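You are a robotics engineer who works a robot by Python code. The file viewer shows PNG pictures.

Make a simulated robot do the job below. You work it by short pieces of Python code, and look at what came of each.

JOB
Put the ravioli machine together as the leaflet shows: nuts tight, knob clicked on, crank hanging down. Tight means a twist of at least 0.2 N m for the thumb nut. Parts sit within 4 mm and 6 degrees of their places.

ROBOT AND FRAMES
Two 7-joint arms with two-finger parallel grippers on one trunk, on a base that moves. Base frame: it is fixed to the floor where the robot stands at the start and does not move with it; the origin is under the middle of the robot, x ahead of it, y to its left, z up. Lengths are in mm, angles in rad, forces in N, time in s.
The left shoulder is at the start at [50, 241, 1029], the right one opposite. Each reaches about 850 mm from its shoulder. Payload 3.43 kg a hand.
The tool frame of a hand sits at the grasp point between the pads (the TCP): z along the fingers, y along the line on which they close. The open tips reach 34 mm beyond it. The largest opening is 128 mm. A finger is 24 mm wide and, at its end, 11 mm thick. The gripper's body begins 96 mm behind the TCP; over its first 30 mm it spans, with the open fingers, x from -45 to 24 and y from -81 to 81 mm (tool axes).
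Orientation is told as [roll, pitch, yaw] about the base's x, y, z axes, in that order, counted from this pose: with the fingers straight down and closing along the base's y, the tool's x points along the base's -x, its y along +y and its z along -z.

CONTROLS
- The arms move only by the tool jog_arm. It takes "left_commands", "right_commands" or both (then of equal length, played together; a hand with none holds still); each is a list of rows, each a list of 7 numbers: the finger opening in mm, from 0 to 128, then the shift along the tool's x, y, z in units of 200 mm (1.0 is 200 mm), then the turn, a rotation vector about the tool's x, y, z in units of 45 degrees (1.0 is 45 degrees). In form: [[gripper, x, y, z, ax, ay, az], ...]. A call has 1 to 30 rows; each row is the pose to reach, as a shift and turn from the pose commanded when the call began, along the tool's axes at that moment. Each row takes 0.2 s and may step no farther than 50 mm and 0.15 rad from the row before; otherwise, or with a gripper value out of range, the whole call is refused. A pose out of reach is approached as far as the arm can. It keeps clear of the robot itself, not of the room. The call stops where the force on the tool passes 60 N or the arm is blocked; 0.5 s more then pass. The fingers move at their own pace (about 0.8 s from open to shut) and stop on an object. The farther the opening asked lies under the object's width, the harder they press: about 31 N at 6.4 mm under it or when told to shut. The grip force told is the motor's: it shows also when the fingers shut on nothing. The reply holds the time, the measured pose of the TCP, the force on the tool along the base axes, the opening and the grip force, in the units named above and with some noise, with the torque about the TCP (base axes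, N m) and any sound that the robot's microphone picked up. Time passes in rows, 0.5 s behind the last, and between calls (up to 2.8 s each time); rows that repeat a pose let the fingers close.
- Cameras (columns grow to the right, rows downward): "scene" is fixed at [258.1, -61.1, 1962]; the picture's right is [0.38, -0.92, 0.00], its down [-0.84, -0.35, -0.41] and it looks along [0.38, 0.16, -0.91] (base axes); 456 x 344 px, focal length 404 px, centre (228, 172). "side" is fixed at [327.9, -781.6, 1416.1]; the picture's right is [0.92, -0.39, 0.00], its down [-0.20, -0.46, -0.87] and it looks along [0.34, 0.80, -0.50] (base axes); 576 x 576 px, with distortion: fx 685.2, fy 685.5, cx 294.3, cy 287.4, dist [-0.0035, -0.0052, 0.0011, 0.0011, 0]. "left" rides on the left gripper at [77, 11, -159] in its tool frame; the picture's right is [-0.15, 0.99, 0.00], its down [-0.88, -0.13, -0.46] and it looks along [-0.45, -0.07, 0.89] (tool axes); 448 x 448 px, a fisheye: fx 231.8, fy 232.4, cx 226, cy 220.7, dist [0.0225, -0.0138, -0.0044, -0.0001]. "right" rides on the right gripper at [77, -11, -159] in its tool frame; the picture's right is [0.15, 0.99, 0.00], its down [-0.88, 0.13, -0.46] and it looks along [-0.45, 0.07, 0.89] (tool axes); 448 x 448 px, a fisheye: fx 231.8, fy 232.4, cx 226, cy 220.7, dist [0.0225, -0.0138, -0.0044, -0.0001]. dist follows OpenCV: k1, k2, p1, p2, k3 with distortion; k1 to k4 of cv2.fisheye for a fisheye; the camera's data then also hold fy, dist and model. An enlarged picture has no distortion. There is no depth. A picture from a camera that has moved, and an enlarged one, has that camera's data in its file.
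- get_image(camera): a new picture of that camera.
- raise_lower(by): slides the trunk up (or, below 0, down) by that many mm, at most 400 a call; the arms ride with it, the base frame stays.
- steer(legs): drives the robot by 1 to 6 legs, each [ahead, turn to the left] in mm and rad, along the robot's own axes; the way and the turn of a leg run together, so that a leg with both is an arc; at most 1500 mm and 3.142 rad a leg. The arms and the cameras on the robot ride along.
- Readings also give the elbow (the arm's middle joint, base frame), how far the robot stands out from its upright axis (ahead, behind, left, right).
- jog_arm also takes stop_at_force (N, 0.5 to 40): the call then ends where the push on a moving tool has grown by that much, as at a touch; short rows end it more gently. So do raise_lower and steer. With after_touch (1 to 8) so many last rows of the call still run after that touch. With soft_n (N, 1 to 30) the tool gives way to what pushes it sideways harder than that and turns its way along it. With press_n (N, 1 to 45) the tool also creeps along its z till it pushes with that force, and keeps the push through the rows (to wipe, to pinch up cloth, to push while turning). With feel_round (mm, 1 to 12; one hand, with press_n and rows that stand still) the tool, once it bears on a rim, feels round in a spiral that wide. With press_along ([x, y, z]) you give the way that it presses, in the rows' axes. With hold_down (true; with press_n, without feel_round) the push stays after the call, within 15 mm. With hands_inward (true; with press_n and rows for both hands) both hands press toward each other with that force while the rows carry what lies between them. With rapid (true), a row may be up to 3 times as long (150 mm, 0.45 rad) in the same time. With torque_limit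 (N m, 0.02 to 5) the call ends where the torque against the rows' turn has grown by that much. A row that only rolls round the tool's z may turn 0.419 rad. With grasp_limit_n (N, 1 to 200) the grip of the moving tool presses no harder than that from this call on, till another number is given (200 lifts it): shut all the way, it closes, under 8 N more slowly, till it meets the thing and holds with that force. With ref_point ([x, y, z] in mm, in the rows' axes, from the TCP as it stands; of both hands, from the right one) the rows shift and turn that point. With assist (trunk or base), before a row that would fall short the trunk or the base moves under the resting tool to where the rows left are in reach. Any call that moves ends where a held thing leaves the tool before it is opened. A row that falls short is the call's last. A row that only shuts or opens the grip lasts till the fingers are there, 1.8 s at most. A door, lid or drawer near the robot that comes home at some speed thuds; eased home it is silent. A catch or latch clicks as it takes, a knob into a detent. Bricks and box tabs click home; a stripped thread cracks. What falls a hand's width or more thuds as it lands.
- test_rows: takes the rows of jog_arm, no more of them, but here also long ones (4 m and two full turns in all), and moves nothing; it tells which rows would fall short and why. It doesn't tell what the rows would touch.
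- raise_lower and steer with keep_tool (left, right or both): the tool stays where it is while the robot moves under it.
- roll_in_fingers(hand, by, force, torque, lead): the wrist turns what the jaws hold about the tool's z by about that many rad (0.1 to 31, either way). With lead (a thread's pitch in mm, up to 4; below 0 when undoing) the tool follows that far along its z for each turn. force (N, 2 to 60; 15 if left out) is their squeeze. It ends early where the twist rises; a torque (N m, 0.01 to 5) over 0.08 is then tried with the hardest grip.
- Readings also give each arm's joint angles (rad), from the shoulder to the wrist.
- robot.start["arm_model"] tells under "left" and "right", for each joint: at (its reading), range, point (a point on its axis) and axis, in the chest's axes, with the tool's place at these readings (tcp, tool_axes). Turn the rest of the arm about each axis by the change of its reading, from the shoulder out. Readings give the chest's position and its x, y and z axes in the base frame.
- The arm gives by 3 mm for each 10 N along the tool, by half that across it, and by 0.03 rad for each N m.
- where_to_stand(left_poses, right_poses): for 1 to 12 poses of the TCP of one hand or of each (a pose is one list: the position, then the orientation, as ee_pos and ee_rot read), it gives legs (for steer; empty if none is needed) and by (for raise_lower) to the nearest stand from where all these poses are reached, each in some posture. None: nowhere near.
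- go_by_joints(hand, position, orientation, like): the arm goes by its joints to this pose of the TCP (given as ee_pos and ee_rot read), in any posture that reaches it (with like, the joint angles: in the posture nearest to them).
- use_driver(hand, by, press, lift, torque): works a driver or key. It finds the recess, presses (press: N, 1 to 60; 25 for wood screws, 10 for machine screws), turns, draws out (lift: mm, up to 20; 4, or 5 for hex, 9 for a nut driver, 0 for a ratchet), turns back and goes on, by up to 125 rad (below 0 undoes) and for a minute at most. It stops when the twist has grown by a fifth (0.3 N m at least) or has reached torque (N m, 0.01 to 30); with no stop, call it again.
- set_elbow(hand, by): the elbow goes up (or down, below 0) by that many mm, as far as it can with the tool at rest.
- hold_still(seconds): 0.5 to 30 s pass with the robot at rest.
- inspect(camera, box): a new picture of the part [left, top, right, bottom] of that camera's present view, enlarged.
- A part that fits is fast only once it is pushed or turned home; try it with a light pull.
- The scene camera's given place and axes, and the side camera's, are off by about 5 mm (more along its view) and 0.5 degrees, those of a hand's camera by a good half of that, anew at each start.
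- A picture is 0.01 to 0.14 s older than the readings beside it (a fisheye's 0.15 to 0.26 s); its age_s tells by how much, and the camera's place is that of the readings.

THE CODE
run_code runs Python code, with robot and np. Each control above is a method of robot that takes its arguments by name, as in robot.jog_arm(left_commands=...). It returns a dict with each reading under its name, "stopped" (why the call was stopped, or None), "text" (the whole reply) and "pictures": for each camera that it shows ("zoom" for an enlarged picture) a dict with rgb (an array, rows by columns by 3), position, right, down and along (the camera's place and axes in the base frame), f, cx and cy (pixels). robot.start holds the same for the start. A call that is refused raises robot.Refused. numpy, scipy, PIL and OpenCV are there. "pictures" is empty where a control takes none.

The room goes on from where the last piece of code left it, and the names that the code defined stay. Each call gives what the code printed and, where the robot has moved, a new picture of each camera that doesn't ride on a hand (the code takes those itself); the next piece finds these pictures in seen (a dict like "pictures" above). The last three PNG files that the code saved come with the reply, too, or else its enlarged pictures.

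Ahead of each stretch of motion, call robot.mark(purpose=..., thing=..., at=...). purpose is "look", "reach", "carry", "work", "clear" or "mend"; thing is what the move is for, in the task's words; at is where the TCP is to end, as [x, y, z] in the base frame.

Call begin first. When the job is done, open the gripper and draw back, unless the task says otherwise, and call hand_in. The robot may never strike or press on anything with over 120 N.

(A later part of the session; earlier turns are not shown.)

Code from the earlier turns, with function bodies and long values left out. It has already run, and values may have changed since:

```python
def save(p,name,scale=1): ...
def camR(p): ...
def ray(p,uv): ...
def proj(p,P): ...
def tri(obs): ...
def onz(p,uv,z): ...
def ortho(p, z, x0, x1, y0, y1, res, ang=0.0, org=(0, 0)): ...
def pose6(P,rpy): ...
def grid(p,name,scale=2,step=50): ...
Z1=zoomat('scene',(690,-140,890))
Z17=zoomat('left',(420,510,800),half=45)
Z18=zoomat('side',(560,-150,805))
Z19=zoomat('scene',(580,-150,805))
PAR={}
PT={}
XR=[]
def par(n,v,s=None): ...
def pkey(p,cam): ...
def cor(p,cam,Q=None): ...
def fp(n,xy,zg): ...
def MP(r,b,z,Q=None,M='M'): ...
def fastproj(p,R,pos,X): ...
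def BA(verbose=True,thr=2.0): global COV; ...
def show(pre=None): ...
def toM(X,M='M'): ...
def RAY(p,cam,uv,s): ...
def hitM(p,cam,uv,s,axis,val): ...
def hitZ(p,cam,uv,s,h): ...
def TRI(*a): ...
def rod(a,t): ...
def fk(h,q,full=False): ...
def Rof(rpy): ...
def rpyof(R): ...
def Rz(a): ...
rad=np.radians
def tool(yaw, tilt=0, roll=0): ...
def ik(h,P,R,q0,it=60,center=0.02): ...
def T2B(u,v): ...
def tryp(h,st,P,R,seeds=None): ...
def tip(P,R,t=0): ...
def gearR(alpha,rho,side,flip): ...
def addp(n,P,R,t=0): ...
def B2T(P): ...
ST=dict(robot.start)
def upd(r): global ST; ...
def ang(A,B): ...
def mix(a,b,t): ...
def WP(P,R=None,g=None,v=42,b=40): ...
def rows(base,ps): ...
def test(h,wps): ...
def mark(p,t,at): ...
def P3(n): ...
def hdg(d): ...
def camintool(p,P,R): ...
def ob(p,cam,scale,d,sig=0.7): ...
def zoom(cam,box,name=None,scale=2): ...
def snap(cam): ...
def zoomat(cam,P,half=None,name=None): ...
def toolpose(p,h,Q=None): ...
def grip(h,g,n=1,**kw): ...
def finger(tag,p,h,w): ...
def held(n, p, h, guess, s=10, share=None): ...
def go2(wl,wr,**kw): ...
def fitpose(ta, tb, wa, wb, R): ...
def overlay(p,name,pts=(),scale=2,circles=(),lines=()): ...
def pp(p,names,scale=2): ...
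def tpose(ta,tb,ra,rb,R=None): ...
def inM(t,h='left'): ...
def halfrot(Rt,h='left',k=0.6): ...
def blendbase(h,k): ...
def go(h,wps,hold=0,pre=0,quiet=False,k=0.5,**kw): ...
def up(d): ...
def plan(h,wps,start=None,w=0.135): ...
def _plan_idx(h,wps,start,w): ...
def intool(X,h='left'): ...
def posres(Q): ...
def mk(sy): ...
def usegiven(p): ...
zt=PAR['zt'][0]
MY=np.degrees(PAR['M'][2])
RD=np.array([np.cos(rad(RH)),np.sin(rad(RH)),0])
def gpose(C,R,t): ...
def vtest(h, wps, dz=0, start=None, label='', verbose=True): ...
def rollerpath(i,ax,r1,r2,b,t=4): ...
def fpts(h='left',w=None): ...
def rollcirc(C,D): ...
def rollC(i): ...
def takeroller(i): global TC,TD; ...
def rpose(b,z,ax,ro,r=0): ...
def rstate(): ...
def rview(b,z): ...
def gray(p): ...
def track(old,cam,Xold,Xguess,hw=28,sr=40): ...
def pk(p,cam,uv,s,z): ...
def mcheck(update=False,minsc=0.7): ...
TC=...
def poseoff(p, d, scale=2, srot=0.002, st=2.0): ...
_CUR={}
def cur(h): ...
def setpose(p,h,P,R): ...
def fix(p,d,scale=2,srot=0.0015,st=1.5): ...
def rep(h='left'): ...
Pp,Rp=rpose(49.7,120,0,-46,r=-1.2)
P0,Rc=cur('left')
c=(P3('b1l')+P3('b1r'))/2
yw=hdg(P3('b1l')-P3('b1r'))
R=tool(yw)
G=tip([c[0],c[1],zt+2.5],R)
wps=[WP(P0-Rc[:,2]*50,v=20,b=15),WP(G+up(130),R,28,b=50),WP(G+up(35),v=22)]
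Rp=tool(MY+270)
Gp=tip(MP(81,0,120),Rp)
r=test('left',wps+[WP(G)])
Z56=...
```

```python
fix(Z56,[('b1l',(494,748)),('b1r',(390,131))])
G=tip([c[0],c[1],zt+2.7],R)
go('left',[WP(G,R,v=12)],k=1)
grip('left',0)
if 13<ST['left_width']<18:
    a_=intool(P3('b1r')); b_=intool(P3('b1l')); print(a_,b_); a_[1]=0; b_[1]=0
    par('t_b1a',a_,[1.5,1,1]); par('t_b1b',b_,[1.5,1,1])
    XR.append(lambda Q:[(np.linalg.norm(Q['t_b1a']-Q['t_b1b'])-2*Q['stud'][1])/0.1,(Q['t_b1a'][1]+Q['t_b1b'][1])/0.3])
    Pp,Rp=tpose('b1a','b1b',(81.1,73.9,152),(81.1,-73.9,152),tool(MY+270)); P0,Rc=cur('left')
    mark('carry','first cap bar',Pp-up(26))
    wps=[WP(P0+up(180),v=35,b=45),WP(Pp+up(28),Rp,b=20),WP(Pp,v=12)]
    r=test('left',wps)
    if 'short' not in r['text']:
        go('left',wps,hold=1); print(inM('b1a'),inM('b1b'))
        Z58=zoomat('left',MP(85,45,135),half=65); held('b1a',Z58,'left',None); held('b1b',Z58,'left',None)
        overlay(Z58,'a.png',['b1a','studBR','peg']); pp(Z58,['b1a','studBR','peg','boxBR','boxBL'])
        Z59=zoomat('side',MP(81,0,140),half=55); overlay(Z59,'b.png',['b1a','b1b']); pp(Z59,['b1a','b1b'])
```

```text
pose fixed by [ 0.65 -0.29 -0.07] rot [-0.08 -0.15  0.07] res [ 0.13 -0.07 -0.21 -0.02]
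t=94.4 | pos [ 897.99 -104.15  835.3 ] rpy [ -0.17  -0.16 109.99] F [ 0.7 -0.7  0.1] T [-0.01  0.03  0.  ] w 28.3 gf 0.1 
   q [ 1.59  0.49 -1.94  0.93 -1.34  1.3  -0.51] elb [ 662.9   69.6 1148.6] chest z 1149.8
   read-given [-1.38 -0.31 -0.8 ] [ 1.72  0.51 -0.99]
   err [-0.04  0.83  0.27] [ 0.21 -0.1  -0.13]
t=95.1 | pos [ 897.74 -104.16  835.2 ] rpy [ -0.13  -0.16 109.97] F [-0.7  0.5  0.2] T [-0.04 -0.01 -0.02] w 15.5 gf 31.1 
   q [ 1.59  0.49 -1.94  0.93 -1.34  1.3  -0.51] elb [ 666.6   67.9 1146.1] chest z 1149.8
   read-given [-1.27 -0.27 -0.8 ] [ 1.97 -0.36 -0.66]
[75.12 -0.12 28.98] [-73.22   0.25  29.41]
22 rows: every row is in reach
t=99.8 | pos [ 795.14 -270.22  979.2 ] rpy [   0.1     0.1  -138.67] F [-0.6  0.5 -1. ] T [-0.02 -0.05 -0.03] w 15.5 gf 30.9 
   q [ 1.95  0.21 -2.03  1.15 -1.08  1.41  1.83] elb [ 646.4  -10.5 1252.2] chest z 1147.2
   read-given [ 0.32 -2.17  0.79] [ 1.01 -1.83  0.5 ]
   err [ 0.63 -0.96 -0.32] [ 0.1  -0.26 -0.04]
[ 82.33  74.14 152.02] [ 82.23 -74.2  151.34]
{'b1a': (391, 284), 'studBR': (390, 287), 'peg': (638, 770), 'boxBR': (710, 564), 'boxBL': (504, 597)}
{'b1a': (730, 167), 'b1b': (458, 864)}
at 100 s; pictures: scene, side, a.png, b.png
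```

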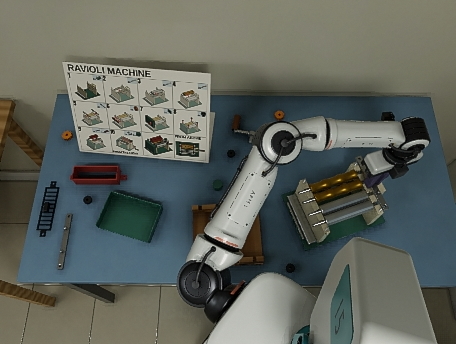

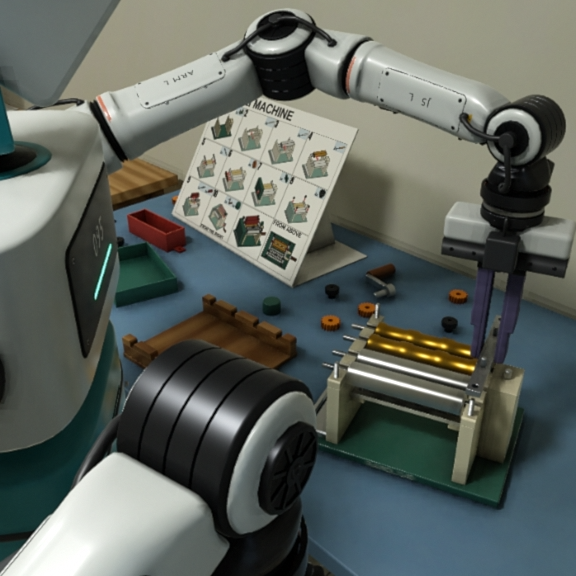

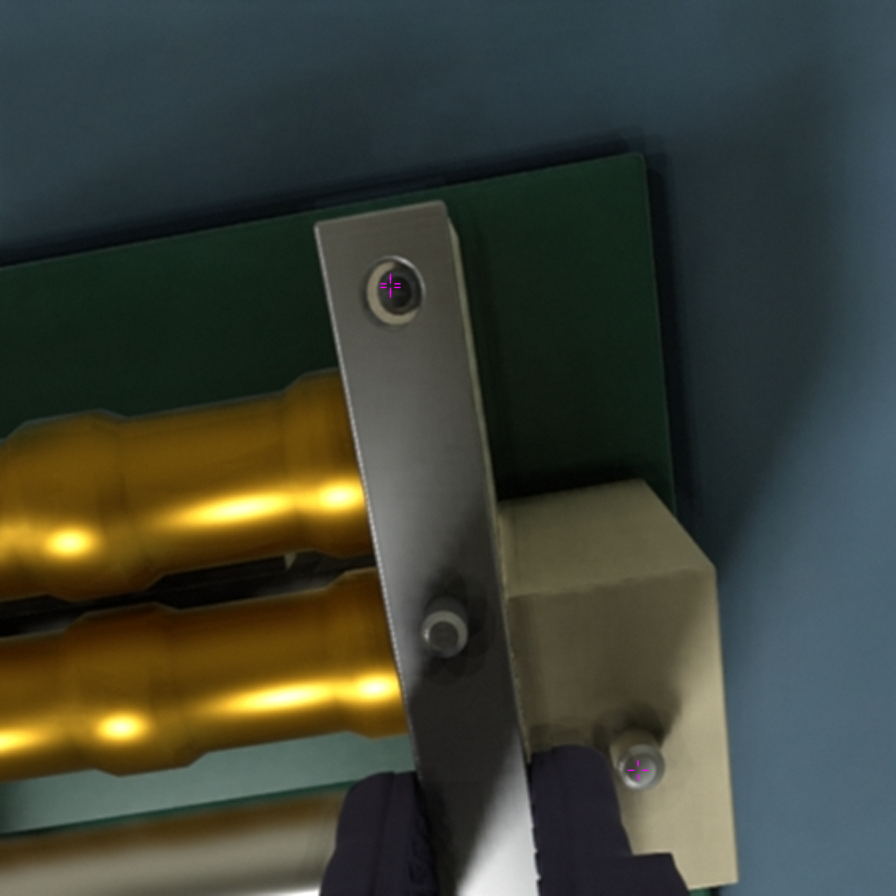

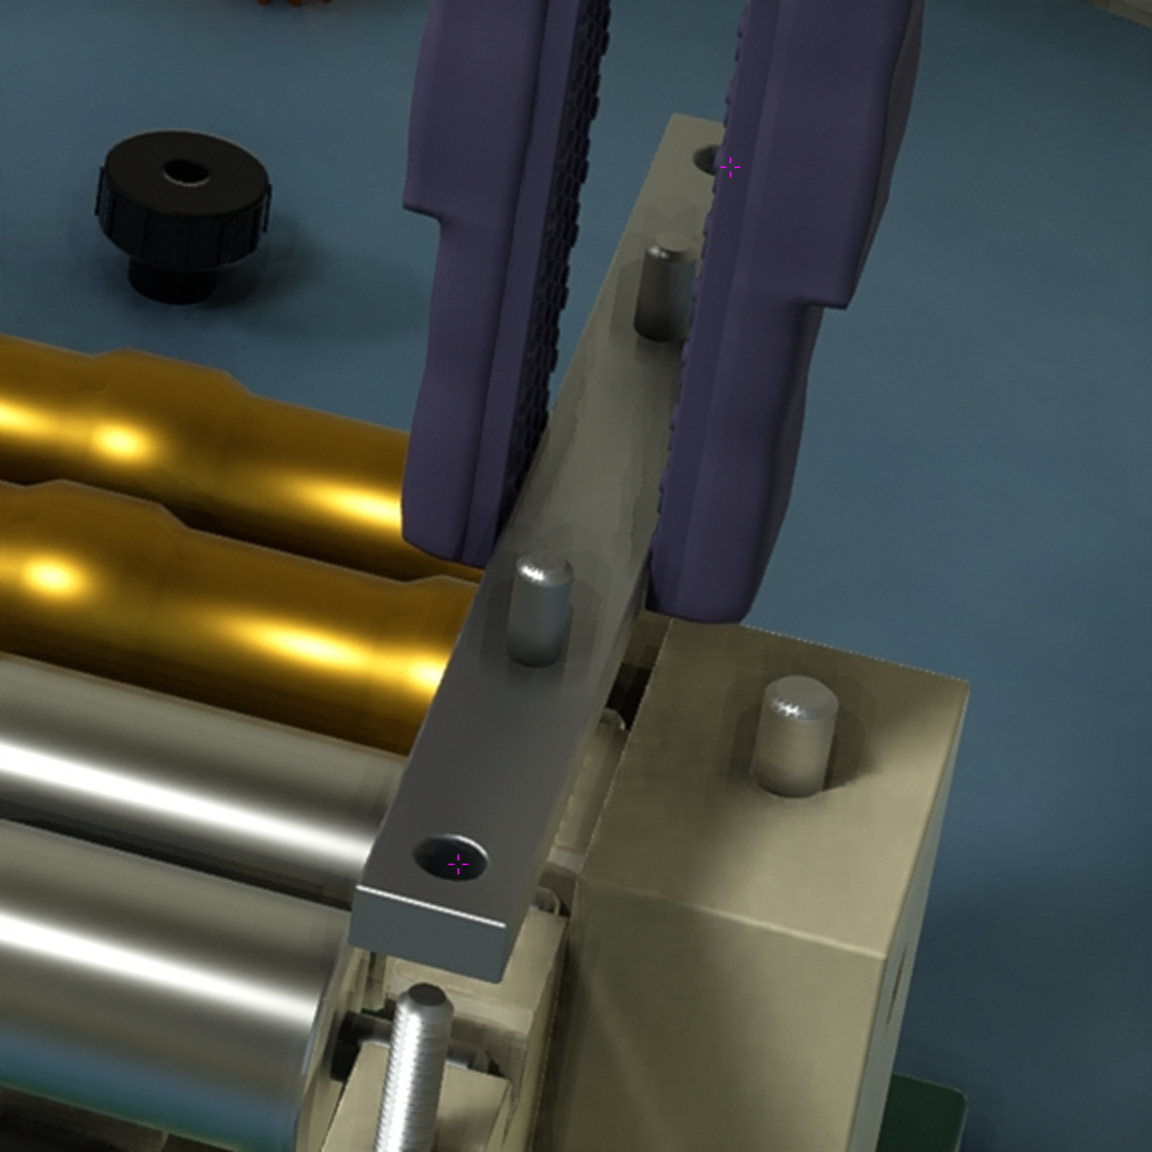

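```python
def adopt(p):
    h=p['cam']; P0,_=cur(h); _CUR[(h,ST['time'])]=toolpose(p,h); print('pose fixed by',cur(h)[0]-P0)
ob(Z58,'left',2,dict(b1a=(394,290),studBR=(400,291),peg=(642,766),boxBR=(715,569),boxBL=(509,598)),1.2)
ob(Z59,'side',2,dict(b1b=(451,857))); ob(Z59,'side',2,dict(b1a=(724,160)),1.5)
BA(); adopt(Z58); zt=PAR['zt'][0]; print(inM('b1a'),inM('b1b'),PAR['t_b1a'],PAR['t_b1b'],zt)
Pp,Rp=tpose('b1a','b1b',(81.1,73.9,145),(81.1,-73.9,145),cur('left')[1])
tipz=toM(Pp+Rp[:,2]*34.2)[2]; print('tip z',tipz)
go('left',[WP(Pp,Rp,v=3,b=1),WP(Pp-up(tipz-120.6),v=4)],k=1,stop_at_force=4)
print(inM('b1a'),inM('b1b'),inM([0,0,34.2]))
Z60=zoomat('side',MP(81,0,130),half=55,name='b.png')
```

```text
rms 0.5986824863323477
  big scene boxFL [ 2.26 -0.05]
  big left hopNR [-2.2  -0.95]
  big left sNr2 [-0.07  2.15]
pose fixed by [-0.19  0.73  0.5 ]
[ 81.62  73.9  152.88] [ 81.37 -73.91 151.78] [74.5   0.13 28.68] [-73.31  -0.07  29.5 ] 798.2783141362429
tip z 139.89398346201654
t=101.9 | pos [ 794.06 -268.07  953.87] rpy [   0.11   -0.37 -138.32] F [0.1 0.4 1.5] T [-0.02  0.    0.  ] w 15.5 gf 30.8 
   q [ 1.91  0.22 -2.04  1.16 -1.1   1.37  1.84] elb [ 651.4  -12.5 1243.6] chest z 1147.2
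   read-given [-1.92 -1.06 -0.53] [ 1.34 -1.69  0.2 ]
   err [-0.79  0.97  0.79] [-0.06  0.01  0.24]
[ 79.55  73.93 126.43] [ 80.17 -73.88 126.56] [ 79.85  -0.6  121.39]
at 102 s; pictures: scene, side, b.png
```

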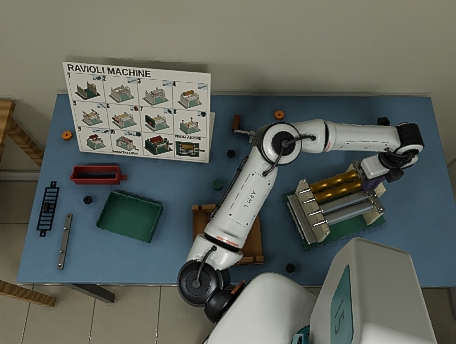

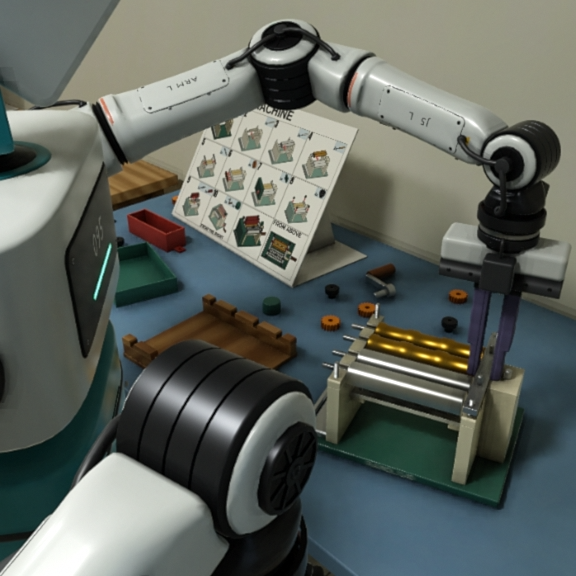

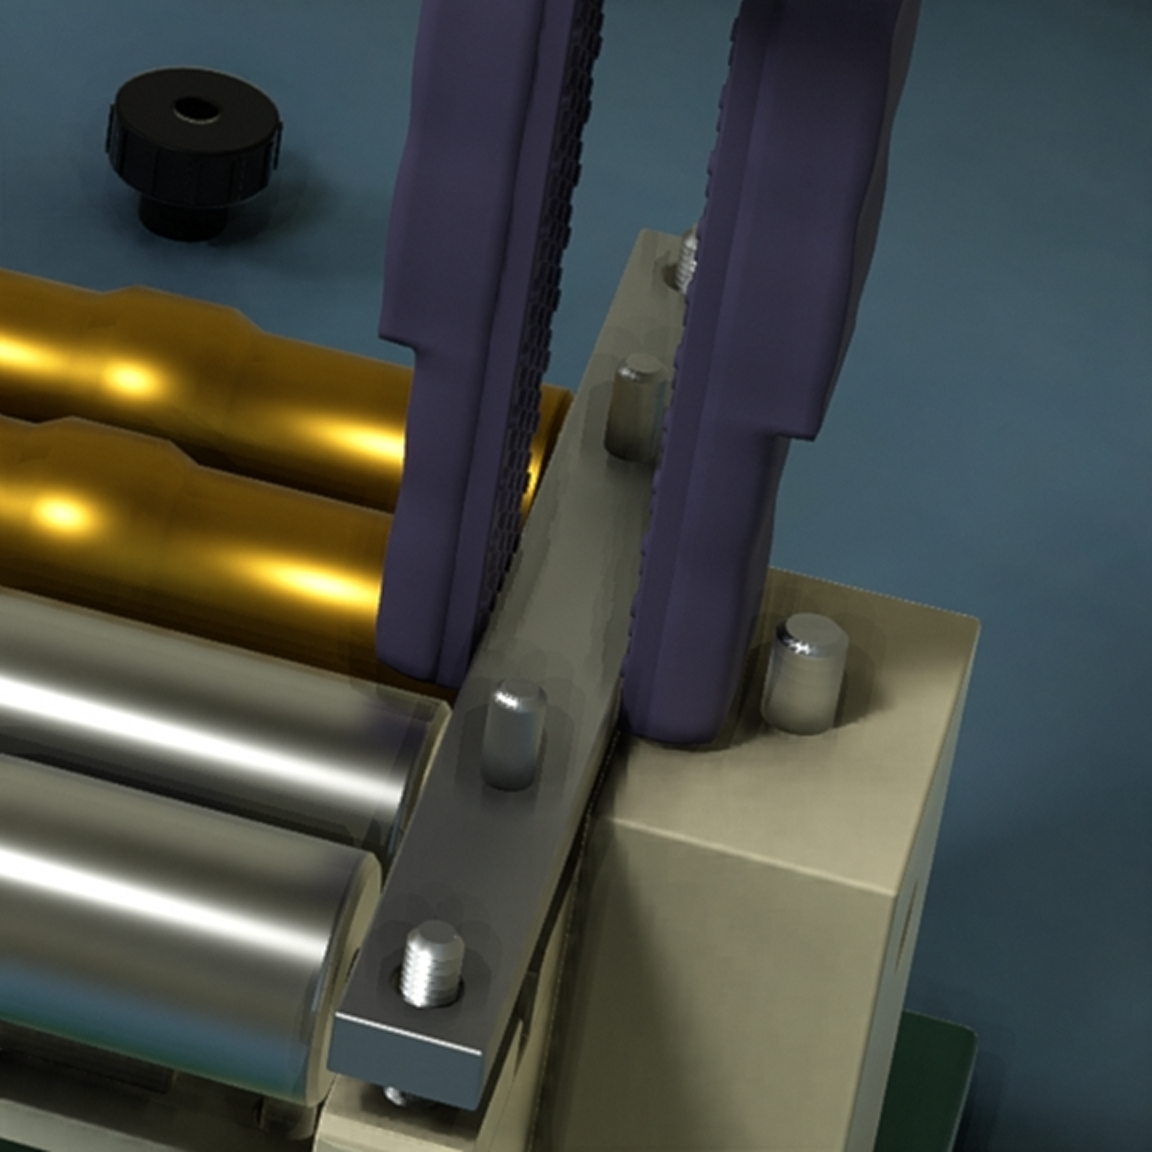

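```python
x=hitZ(Z17,'left',(323,120),2,PAR['hbar'][0]); fp('b2n',x[:2],'hbar'); ob(Z17,'left',2,dict(b2n=(323,120)))
c=(P3('b2n')+P3('b2f'))/2; yw=hdg(P3('b2n')-P3('b2f')); print(c,yw,np.linalg.norm(P3('b2n')-P3('b2f')))
P0,Rc=cur('left'); R=tool(yw); G=tip([c[0],c[1],zt+2.7],R)
wps=[WP(P0+up(50),v=25,b=25),WP([660,130,990],tool(212),28,v=46,b=150),WP([430,440,950],R,v=46,b=70),WP(G+up(70),b=30),WP(G+up(35),v=20)]
r=test('left',wps+[WP(G)])
if 'short' not in r['text']:
    mark('clear','first cap bar',P0+up(50))
    grip('left',19.5)
    Z60=zoomat('side',MP(81,0,130),half=55,name='b.png')
    mark('reach','second cap bar',G)
    go('left',wps,k=1,hold=1)
    Z61=zoomat('left',c,half=90); overlay(Z61,'a.png',['b2n','b2f']); pp(Z61,['b2n','b2f'])
    Z60=zoomat('side',MP(81,0,120),half=55,name='b.png')
```

```text
[352.33 495.76 805.93] -158.64904821369004 148.15257270997193
25 rows: left hand would fall short: row 22, 23, 24, 25 (row 22: joint 2, 6 at its end (1 is at the shoulder); short by 30.0 mm and 0.0 rad; another posture of the arm reaches the last pose; with assist the robot looks for a place from which the rows are in reach)
at 102 s; pictures: scene, side
```

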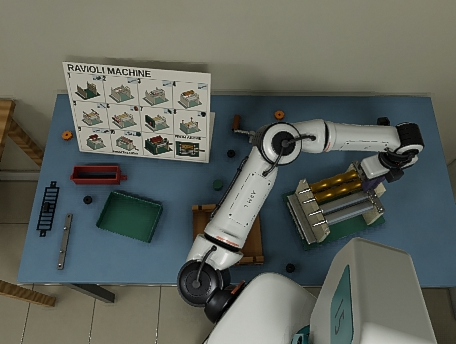

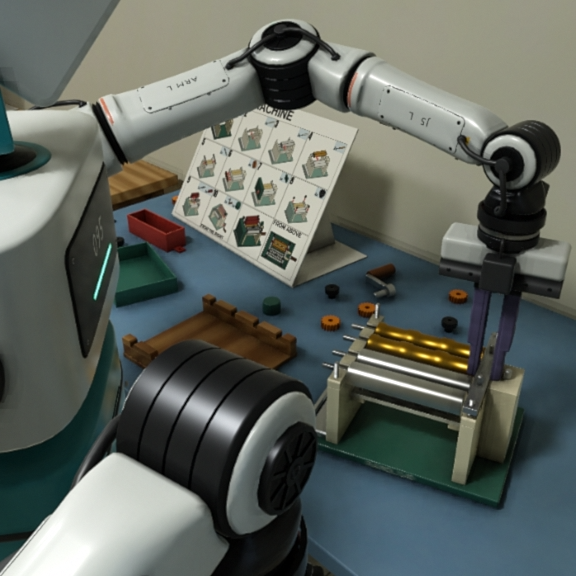

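```python
def short(t):
    if t.startswith('every'): return 'OK'
    i=t.find('('); return t[i:i+95]
def leftpath(G,R):
    return [WP(P0+up(50)),WP([660,130,990],tool(212)),WP([(G[0]+620)/2,G[1]-60,950],R),WP(G-R[:,2]*60),WP(G)]
for dz in (0,-60,-120,50):
    for tl_ in (0,10,18):
        R=tool(yw,tl_); G=tip([c[0],c[1],zt+2+11.4*np.sin(rad(tl_))],R)
        print('bar2',dz,tl_,short(vtest('left',leftpath(G,R),dz,verbose=False)))
    for n,X,R in [('guard',(419,598,zt+8),tool(201)),('nutC',(485,493,zt+10),tool(200)),('hopper',(566,505,zt+20),tool(112)),('gear4',(655,672,zt+6),tool(240,-40))]:
        print(n,dz,short(vtest('left',leftpath(tip(X,R),R),dz,verbose=False)))
```

```text
bar2 0 0 (row 4: joint 2, 6 at its end (1 is at the shoulder); short by 30.0 mm and 0.0 rad; another pos
bar2 0 10 OK
bar2 0 18 OK
guard 0 OK
nutC 0 OK
hopper 0 OK
gear4 0 OK
bar2 -60 0 (row 6: joint 2, 6 at its end (1 is at the shoulder); short by 41.0 mm and 0.0 rad; another pos
bar2 -60 10 OK
bar2 -60 18 OK
guard -60 OK
nutC -60 OK
hopper -60 OK
gear4 -60 OK
bar2 -120 0 (row 3: joint 1, 6 at its end (1 is at the shoulder); short by 8.0 mm and 0.0 rad; another post
bar2 -120 10 (row 3: joint 1, 6 at its end (1 is at the shoulder); short by 8.0 mm and 0.0 rad; another post
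bar2 -120 18 (row 3: joint 1, 6 at its end (1 is at the shoulder); short by 8.0 mm and 0.0 rad; another post
guard -120 (row 3: joint 1, 6 at its end (1 is at the shoulder); short by 8.0 mm and 0.0 rad; another post
nutC -120 (row 3: joint 1, 6 at its end (1 is at the shoulder); short by 8.0 mm and 0.0 rad; another post
hopper -120 (row 3: joint 1, 6 at its end (1 is at the shoulder); short by 8.0 mm and 0.0 rad; another post
gear4 -120 (row 3: joint 1, 6 at its end (1 is at the shoulder); short by 8.0 mm and 0.0 rad; another post
bar2 50 0 OK
bar2 50 10 OK
bar2 50 18 OK
guard 50 OK
nutC 50 OK
hopper 50 OK
gear4 50 OK
at 102 s; pictures: scene, side
```

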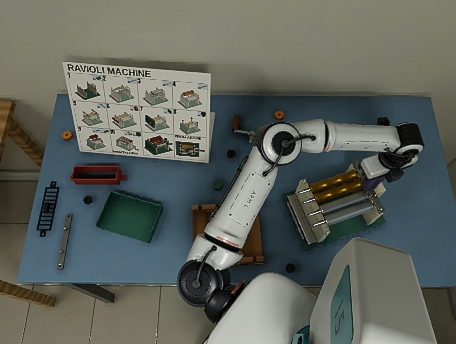

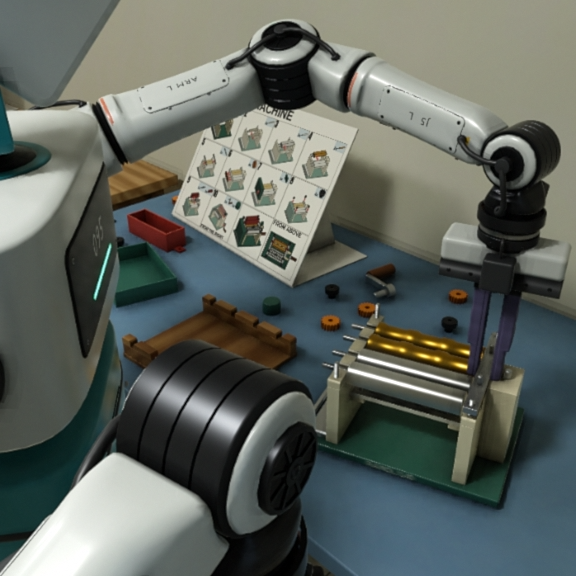

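```python
tl=12; R=tool(yw,tl); G=tip([c[0],c[1],zt+1.7+11.2*np.sin(rad(tl))],R)
wps=[WP(P0+up(50),v=25,b=25),WP([660,130,990],tool(212,5),28,v=46,b=150),WP([470,450,950],R,v=46,b=70),WP(G-R[:,2]*70,b=30),WP(G-R[:,2]*35,v=20)]
r=test('left',wps+[WP(G)])
if 'short' not in r['text']:
    mark('clear','first cap bar',P0+up(50))
    grip('left',19.5)
    mark('reach','second cap bar',G)
    go('left',wps,k=1,hold=1)
    Z61=zoomat('left',c,half=90); overlay(Z61,'a.png',['b2n','b2f']); pp(Z61,['b2n','b2f'])
    Z60=zoomat('side',MP(81,0,120),half=55,name='b.png')
```

```text
25 rows: every row is in reach
t=102.9 | pos [ 794.14 -267.69  953.84] rpy [   0.13   -0.3  -138.29] F [-0.9  0.5  3.4] T [ 0.04 -0.04  0.  ] w 19.3 gf 0.0 
   q [ 1.92  0.22 -2.04  1.16 -1.1   1.37  1.84] elb [ 651.4  -12.5 1243.6] chest z 1147.2
   read-given [-1.88 -1.03 -0.48] [ 2.56 -2.44 -0.63]
t=108.3 | pos [368.6  501.27 867.98] rpy [  -0.04  -12.32 -158.71] F [-0.1  0.2  0.8] T [ 0.04  0.02 -0.03] w 28.1 gf 0.1 
   q [ 1.49  2.42 -1.76  1.38 -1.54  1.54 -0.37] elb [ 216.4  306.6 1160.9] chest z 1148.6
   read-given [ 1.   -0.95 -0.35] [ 1.02 -1.24 -0.06]
   err [ 2.91  0.29 -1.82] [-0.08  0.31 -0.07]
{'b2n': (489, 700), 'b2f': (387, 139)}
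at 108 s; pictures: scene, side, a.png, b.png
```

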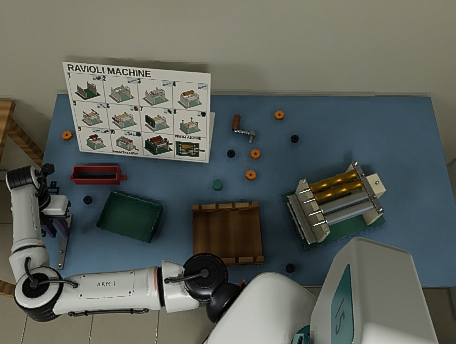

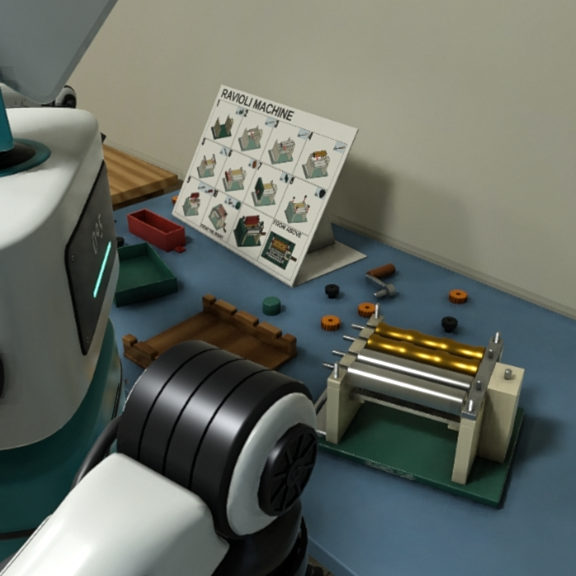

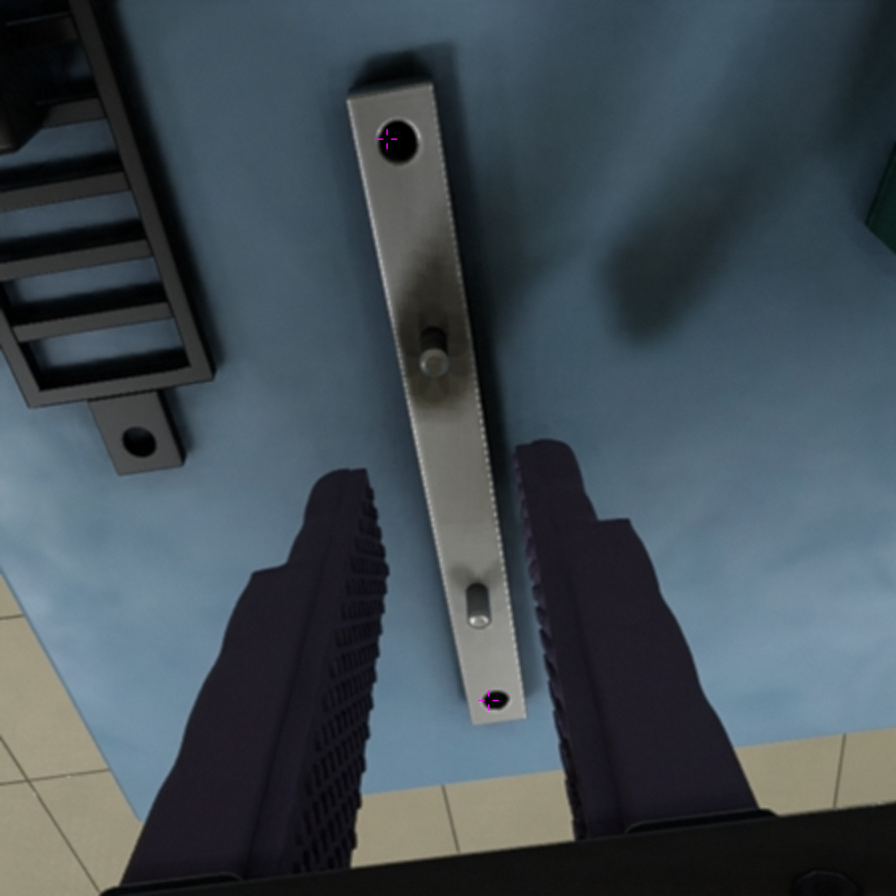

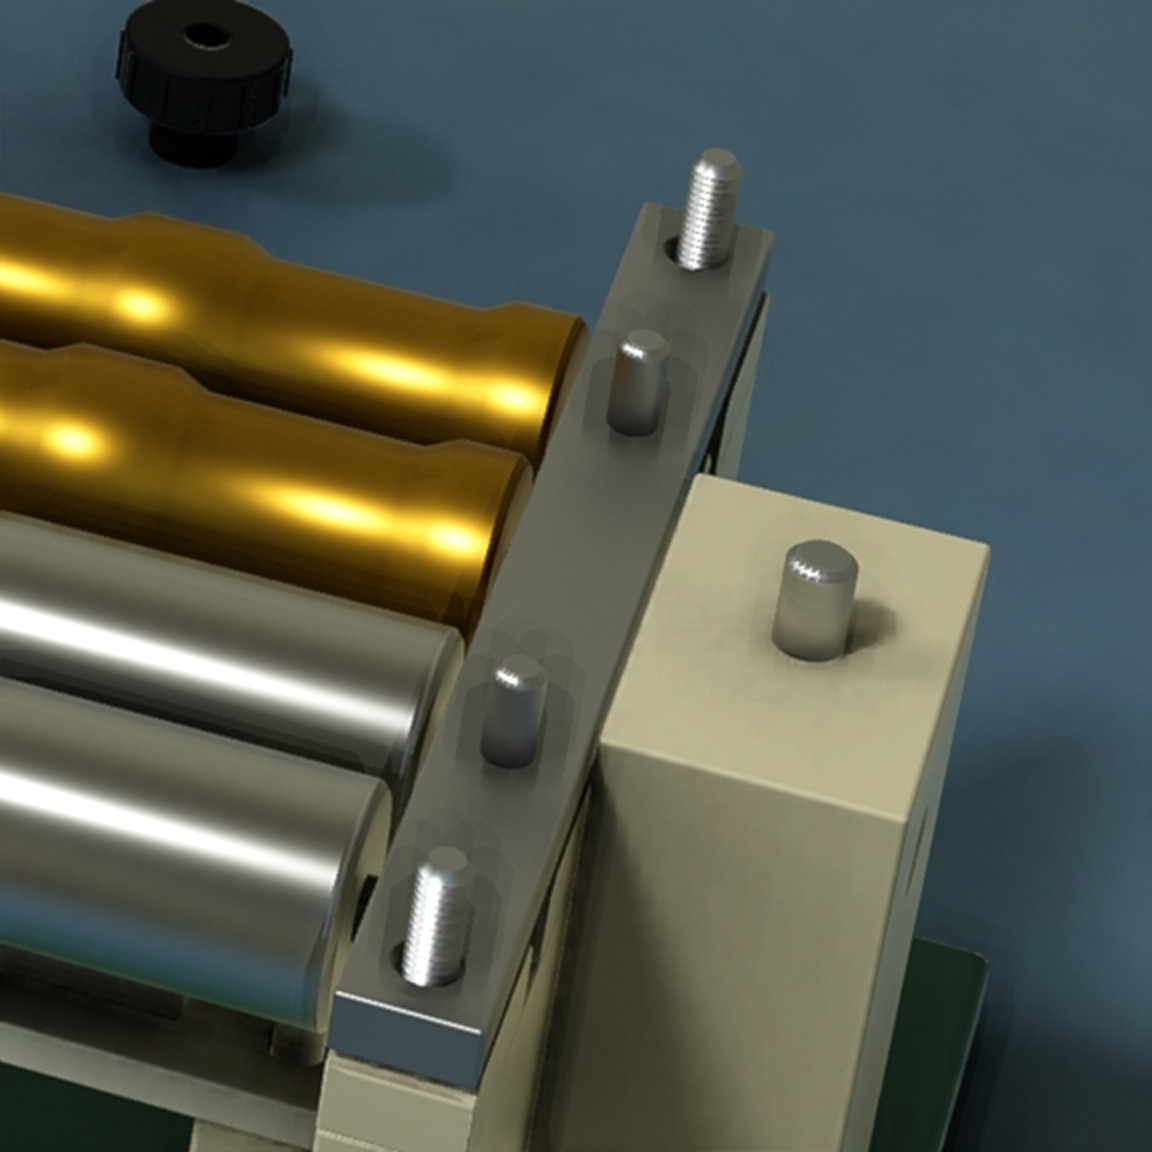

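```python
x=hitZ(Z61,'left',(139,441),2,PAR['hguard'][0]); fp('gn',x[:2],'hguard')
ob(Z61,'left',2,dict(b2n=(496,700),b2f=(398,141),gn=(139,441)),1.0)
Z62=zoomat('left',(480,560,810),half=70); overlay(Z62,'c.png',['gf','nutC','hopNL','hopNLb']); pp(Z62,['gf','nutC','hopNL','hopNLb'])
BA(); adopt(Z61); zt=PAR['zt'][0]
c=(P3('b2n')+P3('b2f'))/2; yw=hdg(P3('b2n')-P3('b2f')); print(c,yw,zt)
R=tool(yw,tl); G=tip([c[0],c[1],zt+2.3+11.2*np.sin(rad(tl))],R)
go('left',[WP(G,R,v=12)],k=1)
grip('left',0)
Z63=zoom('left',[166,70,286,190],'a.png')
print(intool(P3('b2f')),intool(P3('b2n'))); pp(Z63,['b2f'])
```

```text
{'gf': (156, 239), 'nutC': (864, 526), 'hopNL': (514, 28), 'hopNLb': (548, 162)}
rms 0.5933898210176314
  big scene boxFL [ 2.25 -0.04]
  big left hopNR [-2.17 -1.01]
  big left sNr2 [-0.05  2.14]
pose fixed by [-0.26  1.11  0.11]
[352.4  495.16 806.27] -158.67621435056034 798.4814665577936
t=109.6 | pos [359.31 497.28 836.89] rpy [  -0.04  -11.86 -158.71] F [-0.9 -0.3 -0.4] T [ 0.01 -0.02  0.  ] w 28.1 gf 0.2 
   q [ 1.52  2.44 -1.85  1.39 -1.56  1.47 -0.37] elb [ 209.9  302.8 1154.6] chest z 1148.6
   read-given [-0.41 -1.75  0.42] [-0.54 -1.78  0.21]
   err [ 0.32 -0.45  0.52] [ 0.09 -0.12 -0.04]
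t=110.3 | pos [359.34 497.25 836.84] rpy [  -0.1   -11.86 -158.71] F [ 0.4  0.1 -0.3] T [ 0.02  0.   -0.04] w 15.4 gf 31.2 
   q [ 1.52  2.44 -1.85  1.39 -1.56  1.47 -0.37] elb [ 209.9  302.8 1154.6] chest z 1148.6
   read-given [-0.49 -1.7   0.31] [ 1.   -1.21 -0.09]
[71.56 -0.59 16.21] [-73.16  -0.45  46.6 ]
{'b2f': (344, 410)}
at 110 s; pictures: scene, side, c.png, a.png
```

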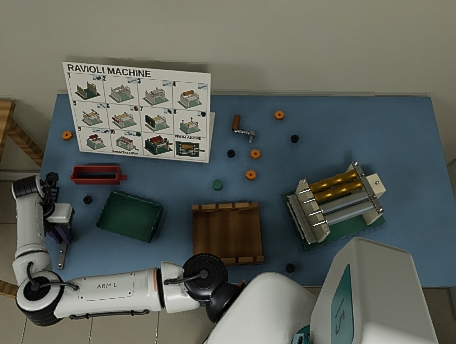

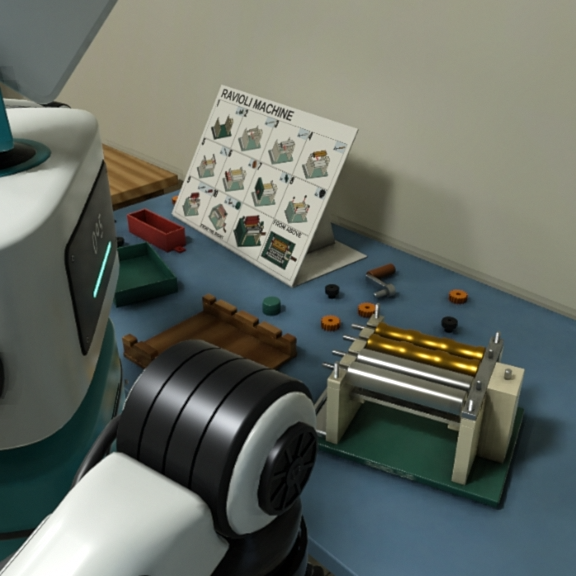

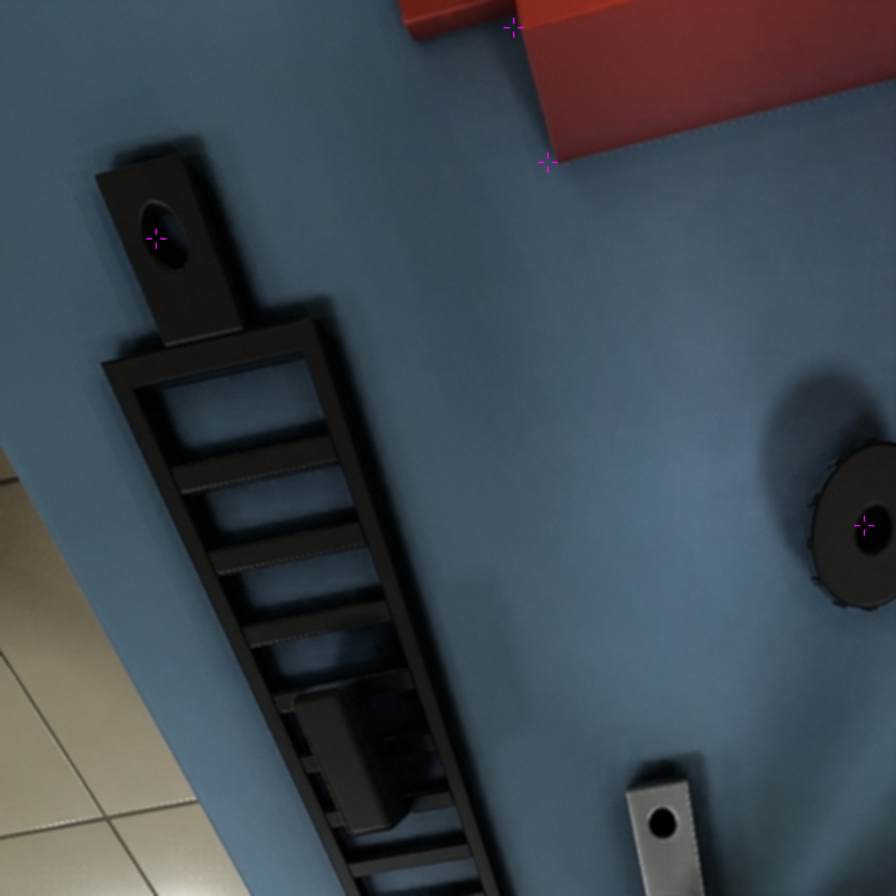

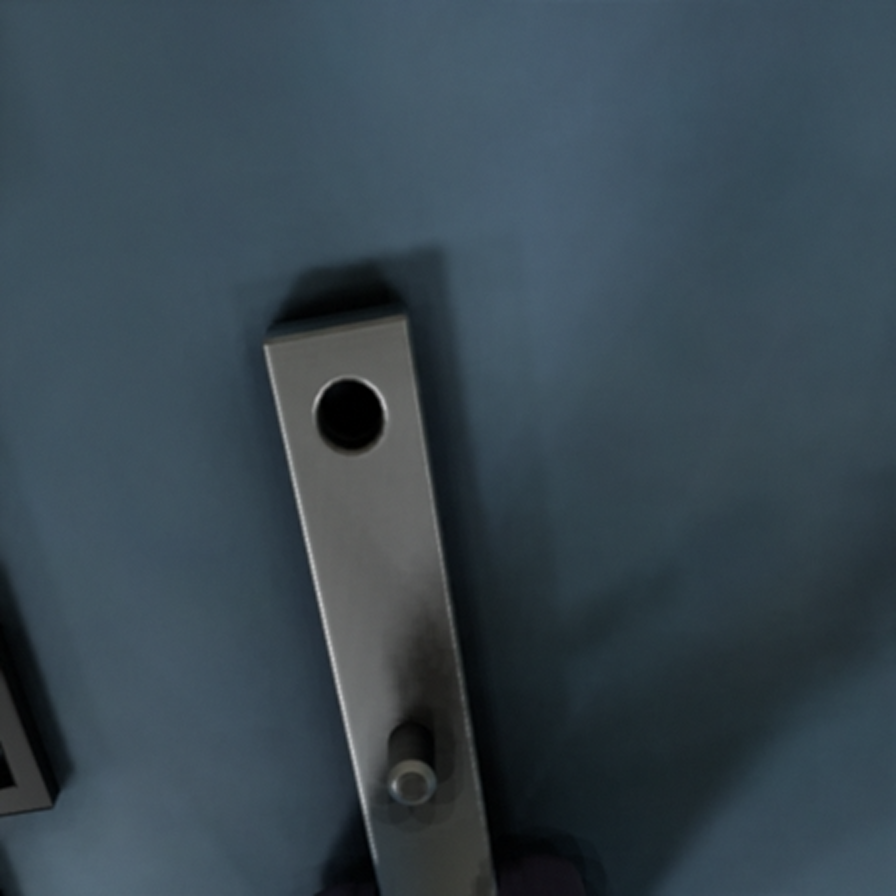

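```python
ob(Z62,'left',2,dict(gf=(165,234),nutC=(874,529),hopNLb=(557,163),b2f=(662,823)),1.2)
a_=intool(P3('b2f')); b_=intool(P3('b2n')); a_[1]=0; b_[1]=0
par('t_b2a',a_,[1.5,1,1]); par('t_b2b',b_,[1.5,1,1.5])
XR.append(lambda Q:[(np.linalg.norm(Q['t_b2a']-Q['t_b2b'])-2*Q['stud'][1])/0.1,(Q['t_b2a'][1]+Q['t_b2b'][1])/0.3])
Pp,Rp=tpose('b2a','b2b',(-81.1,73.9,153),(-81.1,-73.9,153),tool(MY+270,tl)); P0,Rc=cur('left')
mark('carry','second cap bar',Pp-up(30))
wps=[WP(P0+up(70)+[10,0,0],v=30,b=35),WP([470,430,960],b=80,v=46),WP([640,140,1005],tool(214,tl),v=46,b=150),WP(Pp+up(30),Rp,b=22),WP(Pp,v=12)]
r=test('left',wps)
if 'short' not in r['text']:
    go('left',wps,hold=1); print(inM('b2a'),inM('b2b'))
    Z64=zoomat('left',MP(-81,45,135),half=65); held('b2a',Z64,'left',None); held('b2b',Z64,'left',None)
    overlay(Z64,'a.png',['b2a','studBL']); pp(Z64,['b2a','studBL'])
    Z65=zoomat('side',MP(-81,0,140),half=55); overlay(Z65,'b.png',['b2a','b2b']); pp(Z65,['b2a','b2b'])
```

```text
22 rows: every row is in reach
t=115.0 | pos [ 692.06 -143.22  984.78] rpy [   0.2   -11.88 -138.92] F [-0.2  0.  -1.5] T [ 0.   -0.02  0.02] w 15.4 gf 31.1 
   q [ 1.46  0.81 -1.22  1.84 -1.39  1.76  2.08] elb [ 639.8  163.9 1132.3] chest z 1148.4
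   read-given [ 0.69 -0.17  0.05] [-0.15 -0.96 -0.33]
   err [-1.42 -0.93  2.72] [-0.16 -0.11 -0.25]
[-80.95  72.24 155.69] [-81.59 -75.63 155.76]
{'b2a': (419, 338), 'studBL': (419, 281)}
{'b2a': (781, 193), 'b2b': (340, 787)}
at 115 s; pictures: scene, side, a.png, b.png
```

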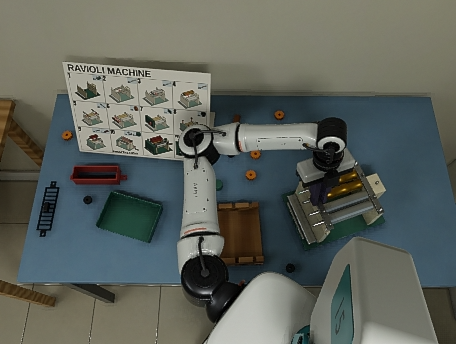

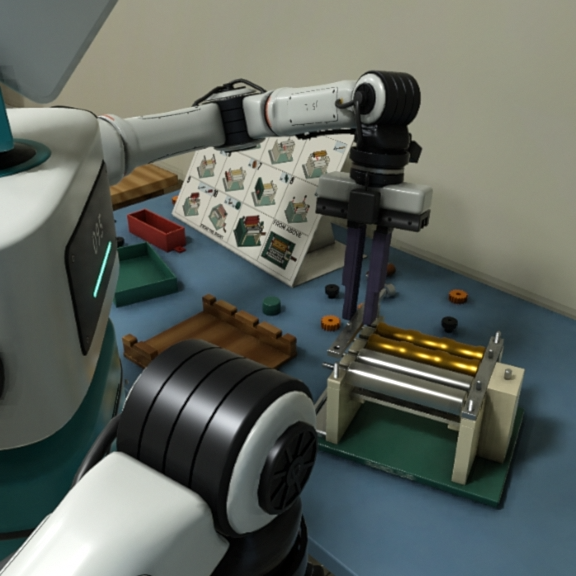

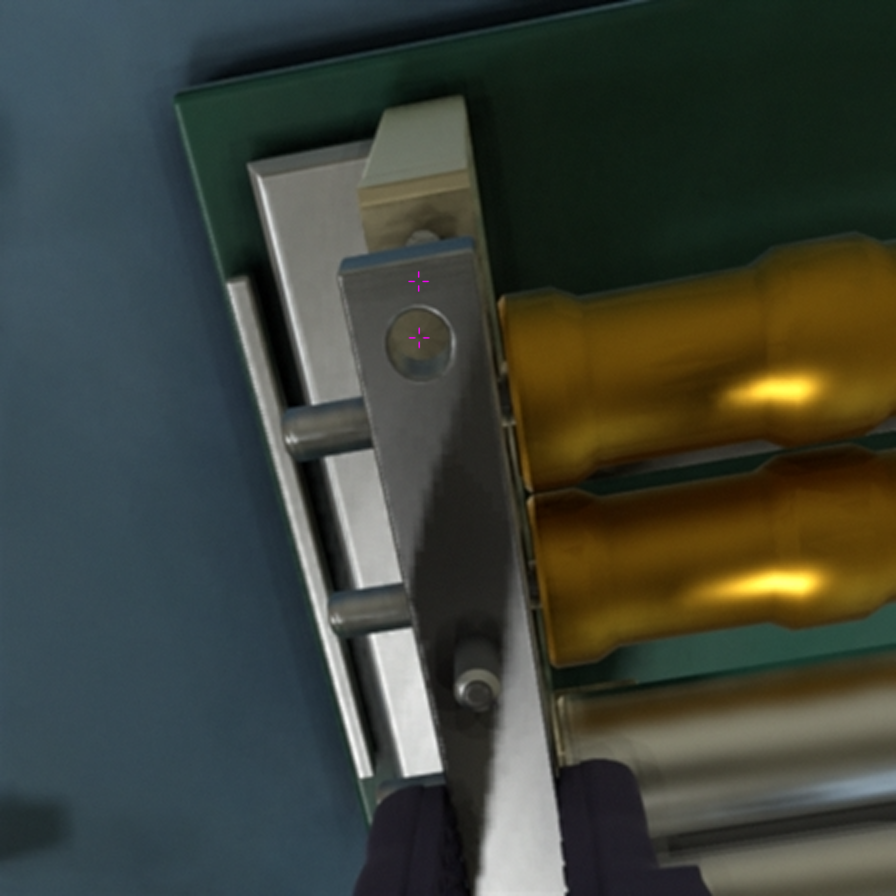

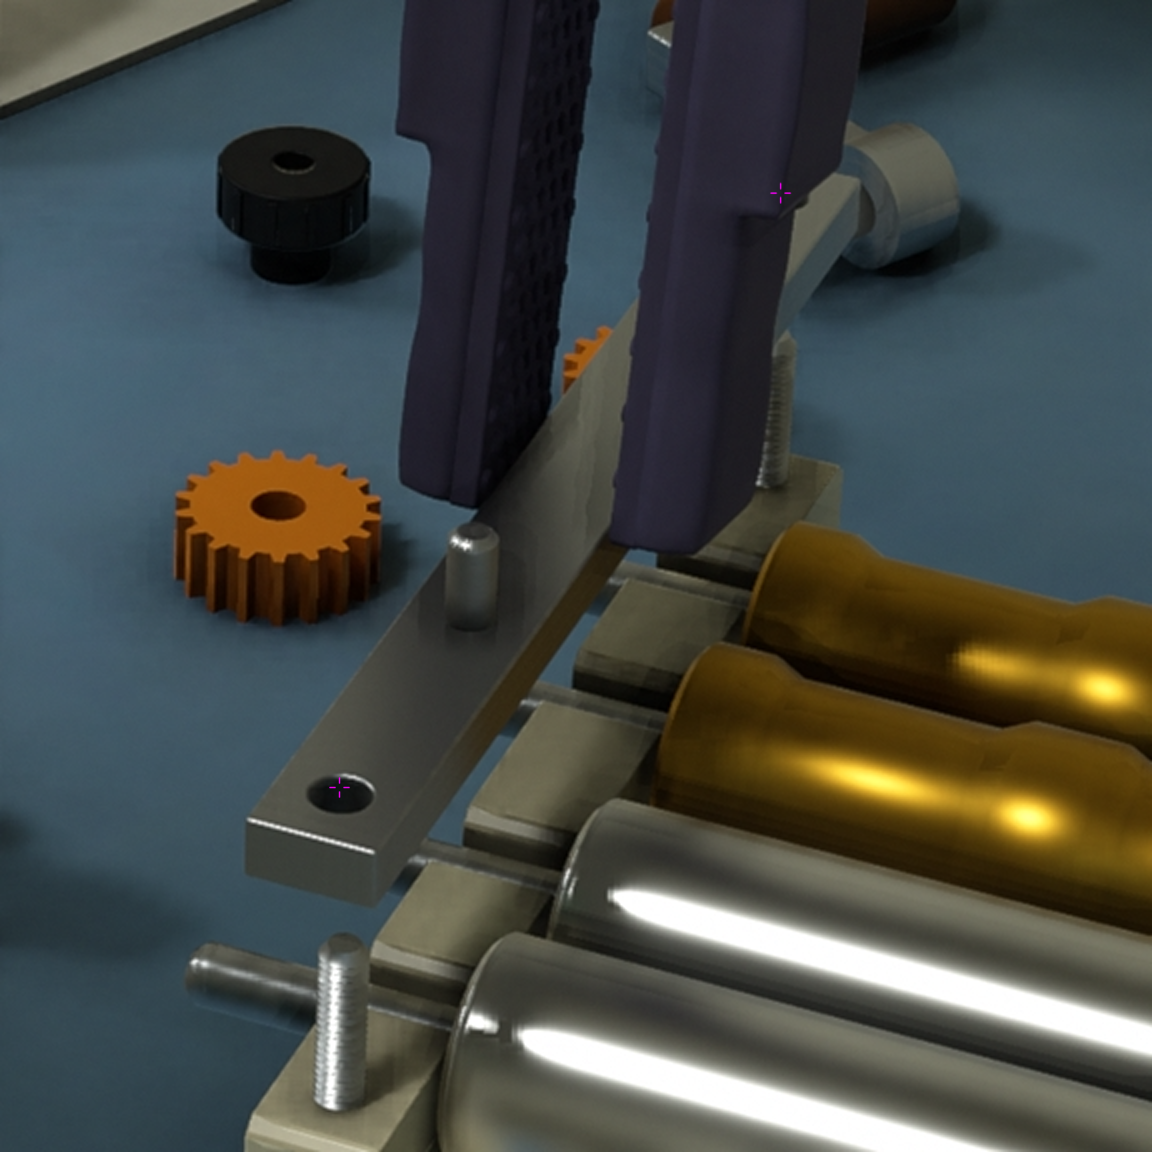

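```python
def symp(n,v):
    par('m_'+n,v,10)
    for s,sb in (('F',-1),('B',1)): PT[n+s]=lambda Q,sb=sb,n=n:MP(Q['m_'+n][0],sb*Q['m_'+n][1],Q['m_'+n][2],Q)
symp('base',[-128.5,91.5,12.5]); symp('plate',[-116.5,79,19]); symp('railo',[-126.5,59.5,20.5]); symp('raili',[-122,59.5,20.5])
ob(Z19,'scene',2.5,dict(baseF=(677,399),plateF=(716,308),railoF=(628,231),railiF=(648,224)),1.2)
ob(Z18,'side',2,dict(baseF=(906,570),plateF=(1057,483),railoF=(1049,339),railiF=(1089,348)),1.5)
ob(Z1,'scene',2.5,dict(baseB=(102,238),plateB=(186,261),railoB=(179,357),railiB=(199,351)),1.2)
ob(Z64,'left',2,dict(baseB=(175,94),plateB=(248,164),railoB=(227,281),railiB=(246,277),railoF=(358,778),railiF=(373,776)),1.0)
ob(Z64,'left',2,dict(b2a=(421,343))); ob(Z65,'side',2,dict(b2b=(341,793)))
BA(); show(['m_','zt','M','t_b2','c_left']); adopt(Z64); zt=PAR['zt'][0]; print(inM('b2a'),inM('b2b'))
Pp,Rp=tpose('b2a','b2b',(-81.1,73.9,146),(-81.1,-73.9,146),cur('left')[1])
low=toM(Pp+Rp@np.array([11.2,0,35.3]))[2]; print('low corner z',low)
go('left',[WP(Pp,Rp,v=4,b=1),WP(Pp-up(low-117.8),v=4)],k=1,stop_at_force=4)
print(inM('b2a'),inM('b2b'),inM([11.2,0,35.3]))
Z66=zoomat('side',MP(-81,0,125),half=55,name='b.png')
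```

```text
rms 0.5782316759115037
  big scene boxFL [ 2.28 -0.04]
  big left hopNR [-2.19 -1.03]
  big left sNr2 [-0.11  2.17]
c_left [ 0.58  1.46  3.93  1.61 -4.78  8.36] +- [0.15 0.36 0.4  1.06 0.65 0.71]
zt [798.46] +- [0.58]
M [ 741.63 -207.96  -48.63] +- [0.18 0.19 0.04]
t_b2a [71.07  0.06 16.2 ] +- [0.24 0.18 0.98]
t_b2b [-73.4    0.02  47.29] +- [0.41 0.27 0.7 ]
m_base [-128.86   91.54   12.13] +- [0.26 0.28 0.65]
m_plate [-116.77   78.83   18.94] +- [0.26 0.29 0.64]
m_railo [-126.63   59.54   20.4 ] +- [0.24 0.24 0.6 ]
m_raili [-122.31   59.47   20.64] +- [0.26 0.25 0.6 ]
pose fixed by [0.3  0.07 0.09]
[-80.8   72.08 155.95] [-81.39 -75.69 155.22]
low corner z 139.92236504242692
t=117.1 | pos [ 693.49 -141.7   952.68] rpy [   0.01  -12.25 -138.61] F [ 0.3 -0.1  0. ] T [ 0.02 -0.03  0.  ] w 15.4 gf 31.0 
   q [ 1.4   0.83 -1.24  1.84 -1.44  1.7   2.05] elb [ 636.2  166.6 1116.6] chest z 1148.5
   read-given [ 0.22 -1.79  0.23] [ 2.09 -1.96  0.15]
   err [-0.31  0.12 -0.44] [0.06 0.2  0.01]
[-81.5   73.68 123.32] [-81.48 -74.1  123.59] [-81.53  11.12 117.36]
at 117 s; pictures: scene, side, b.png
```

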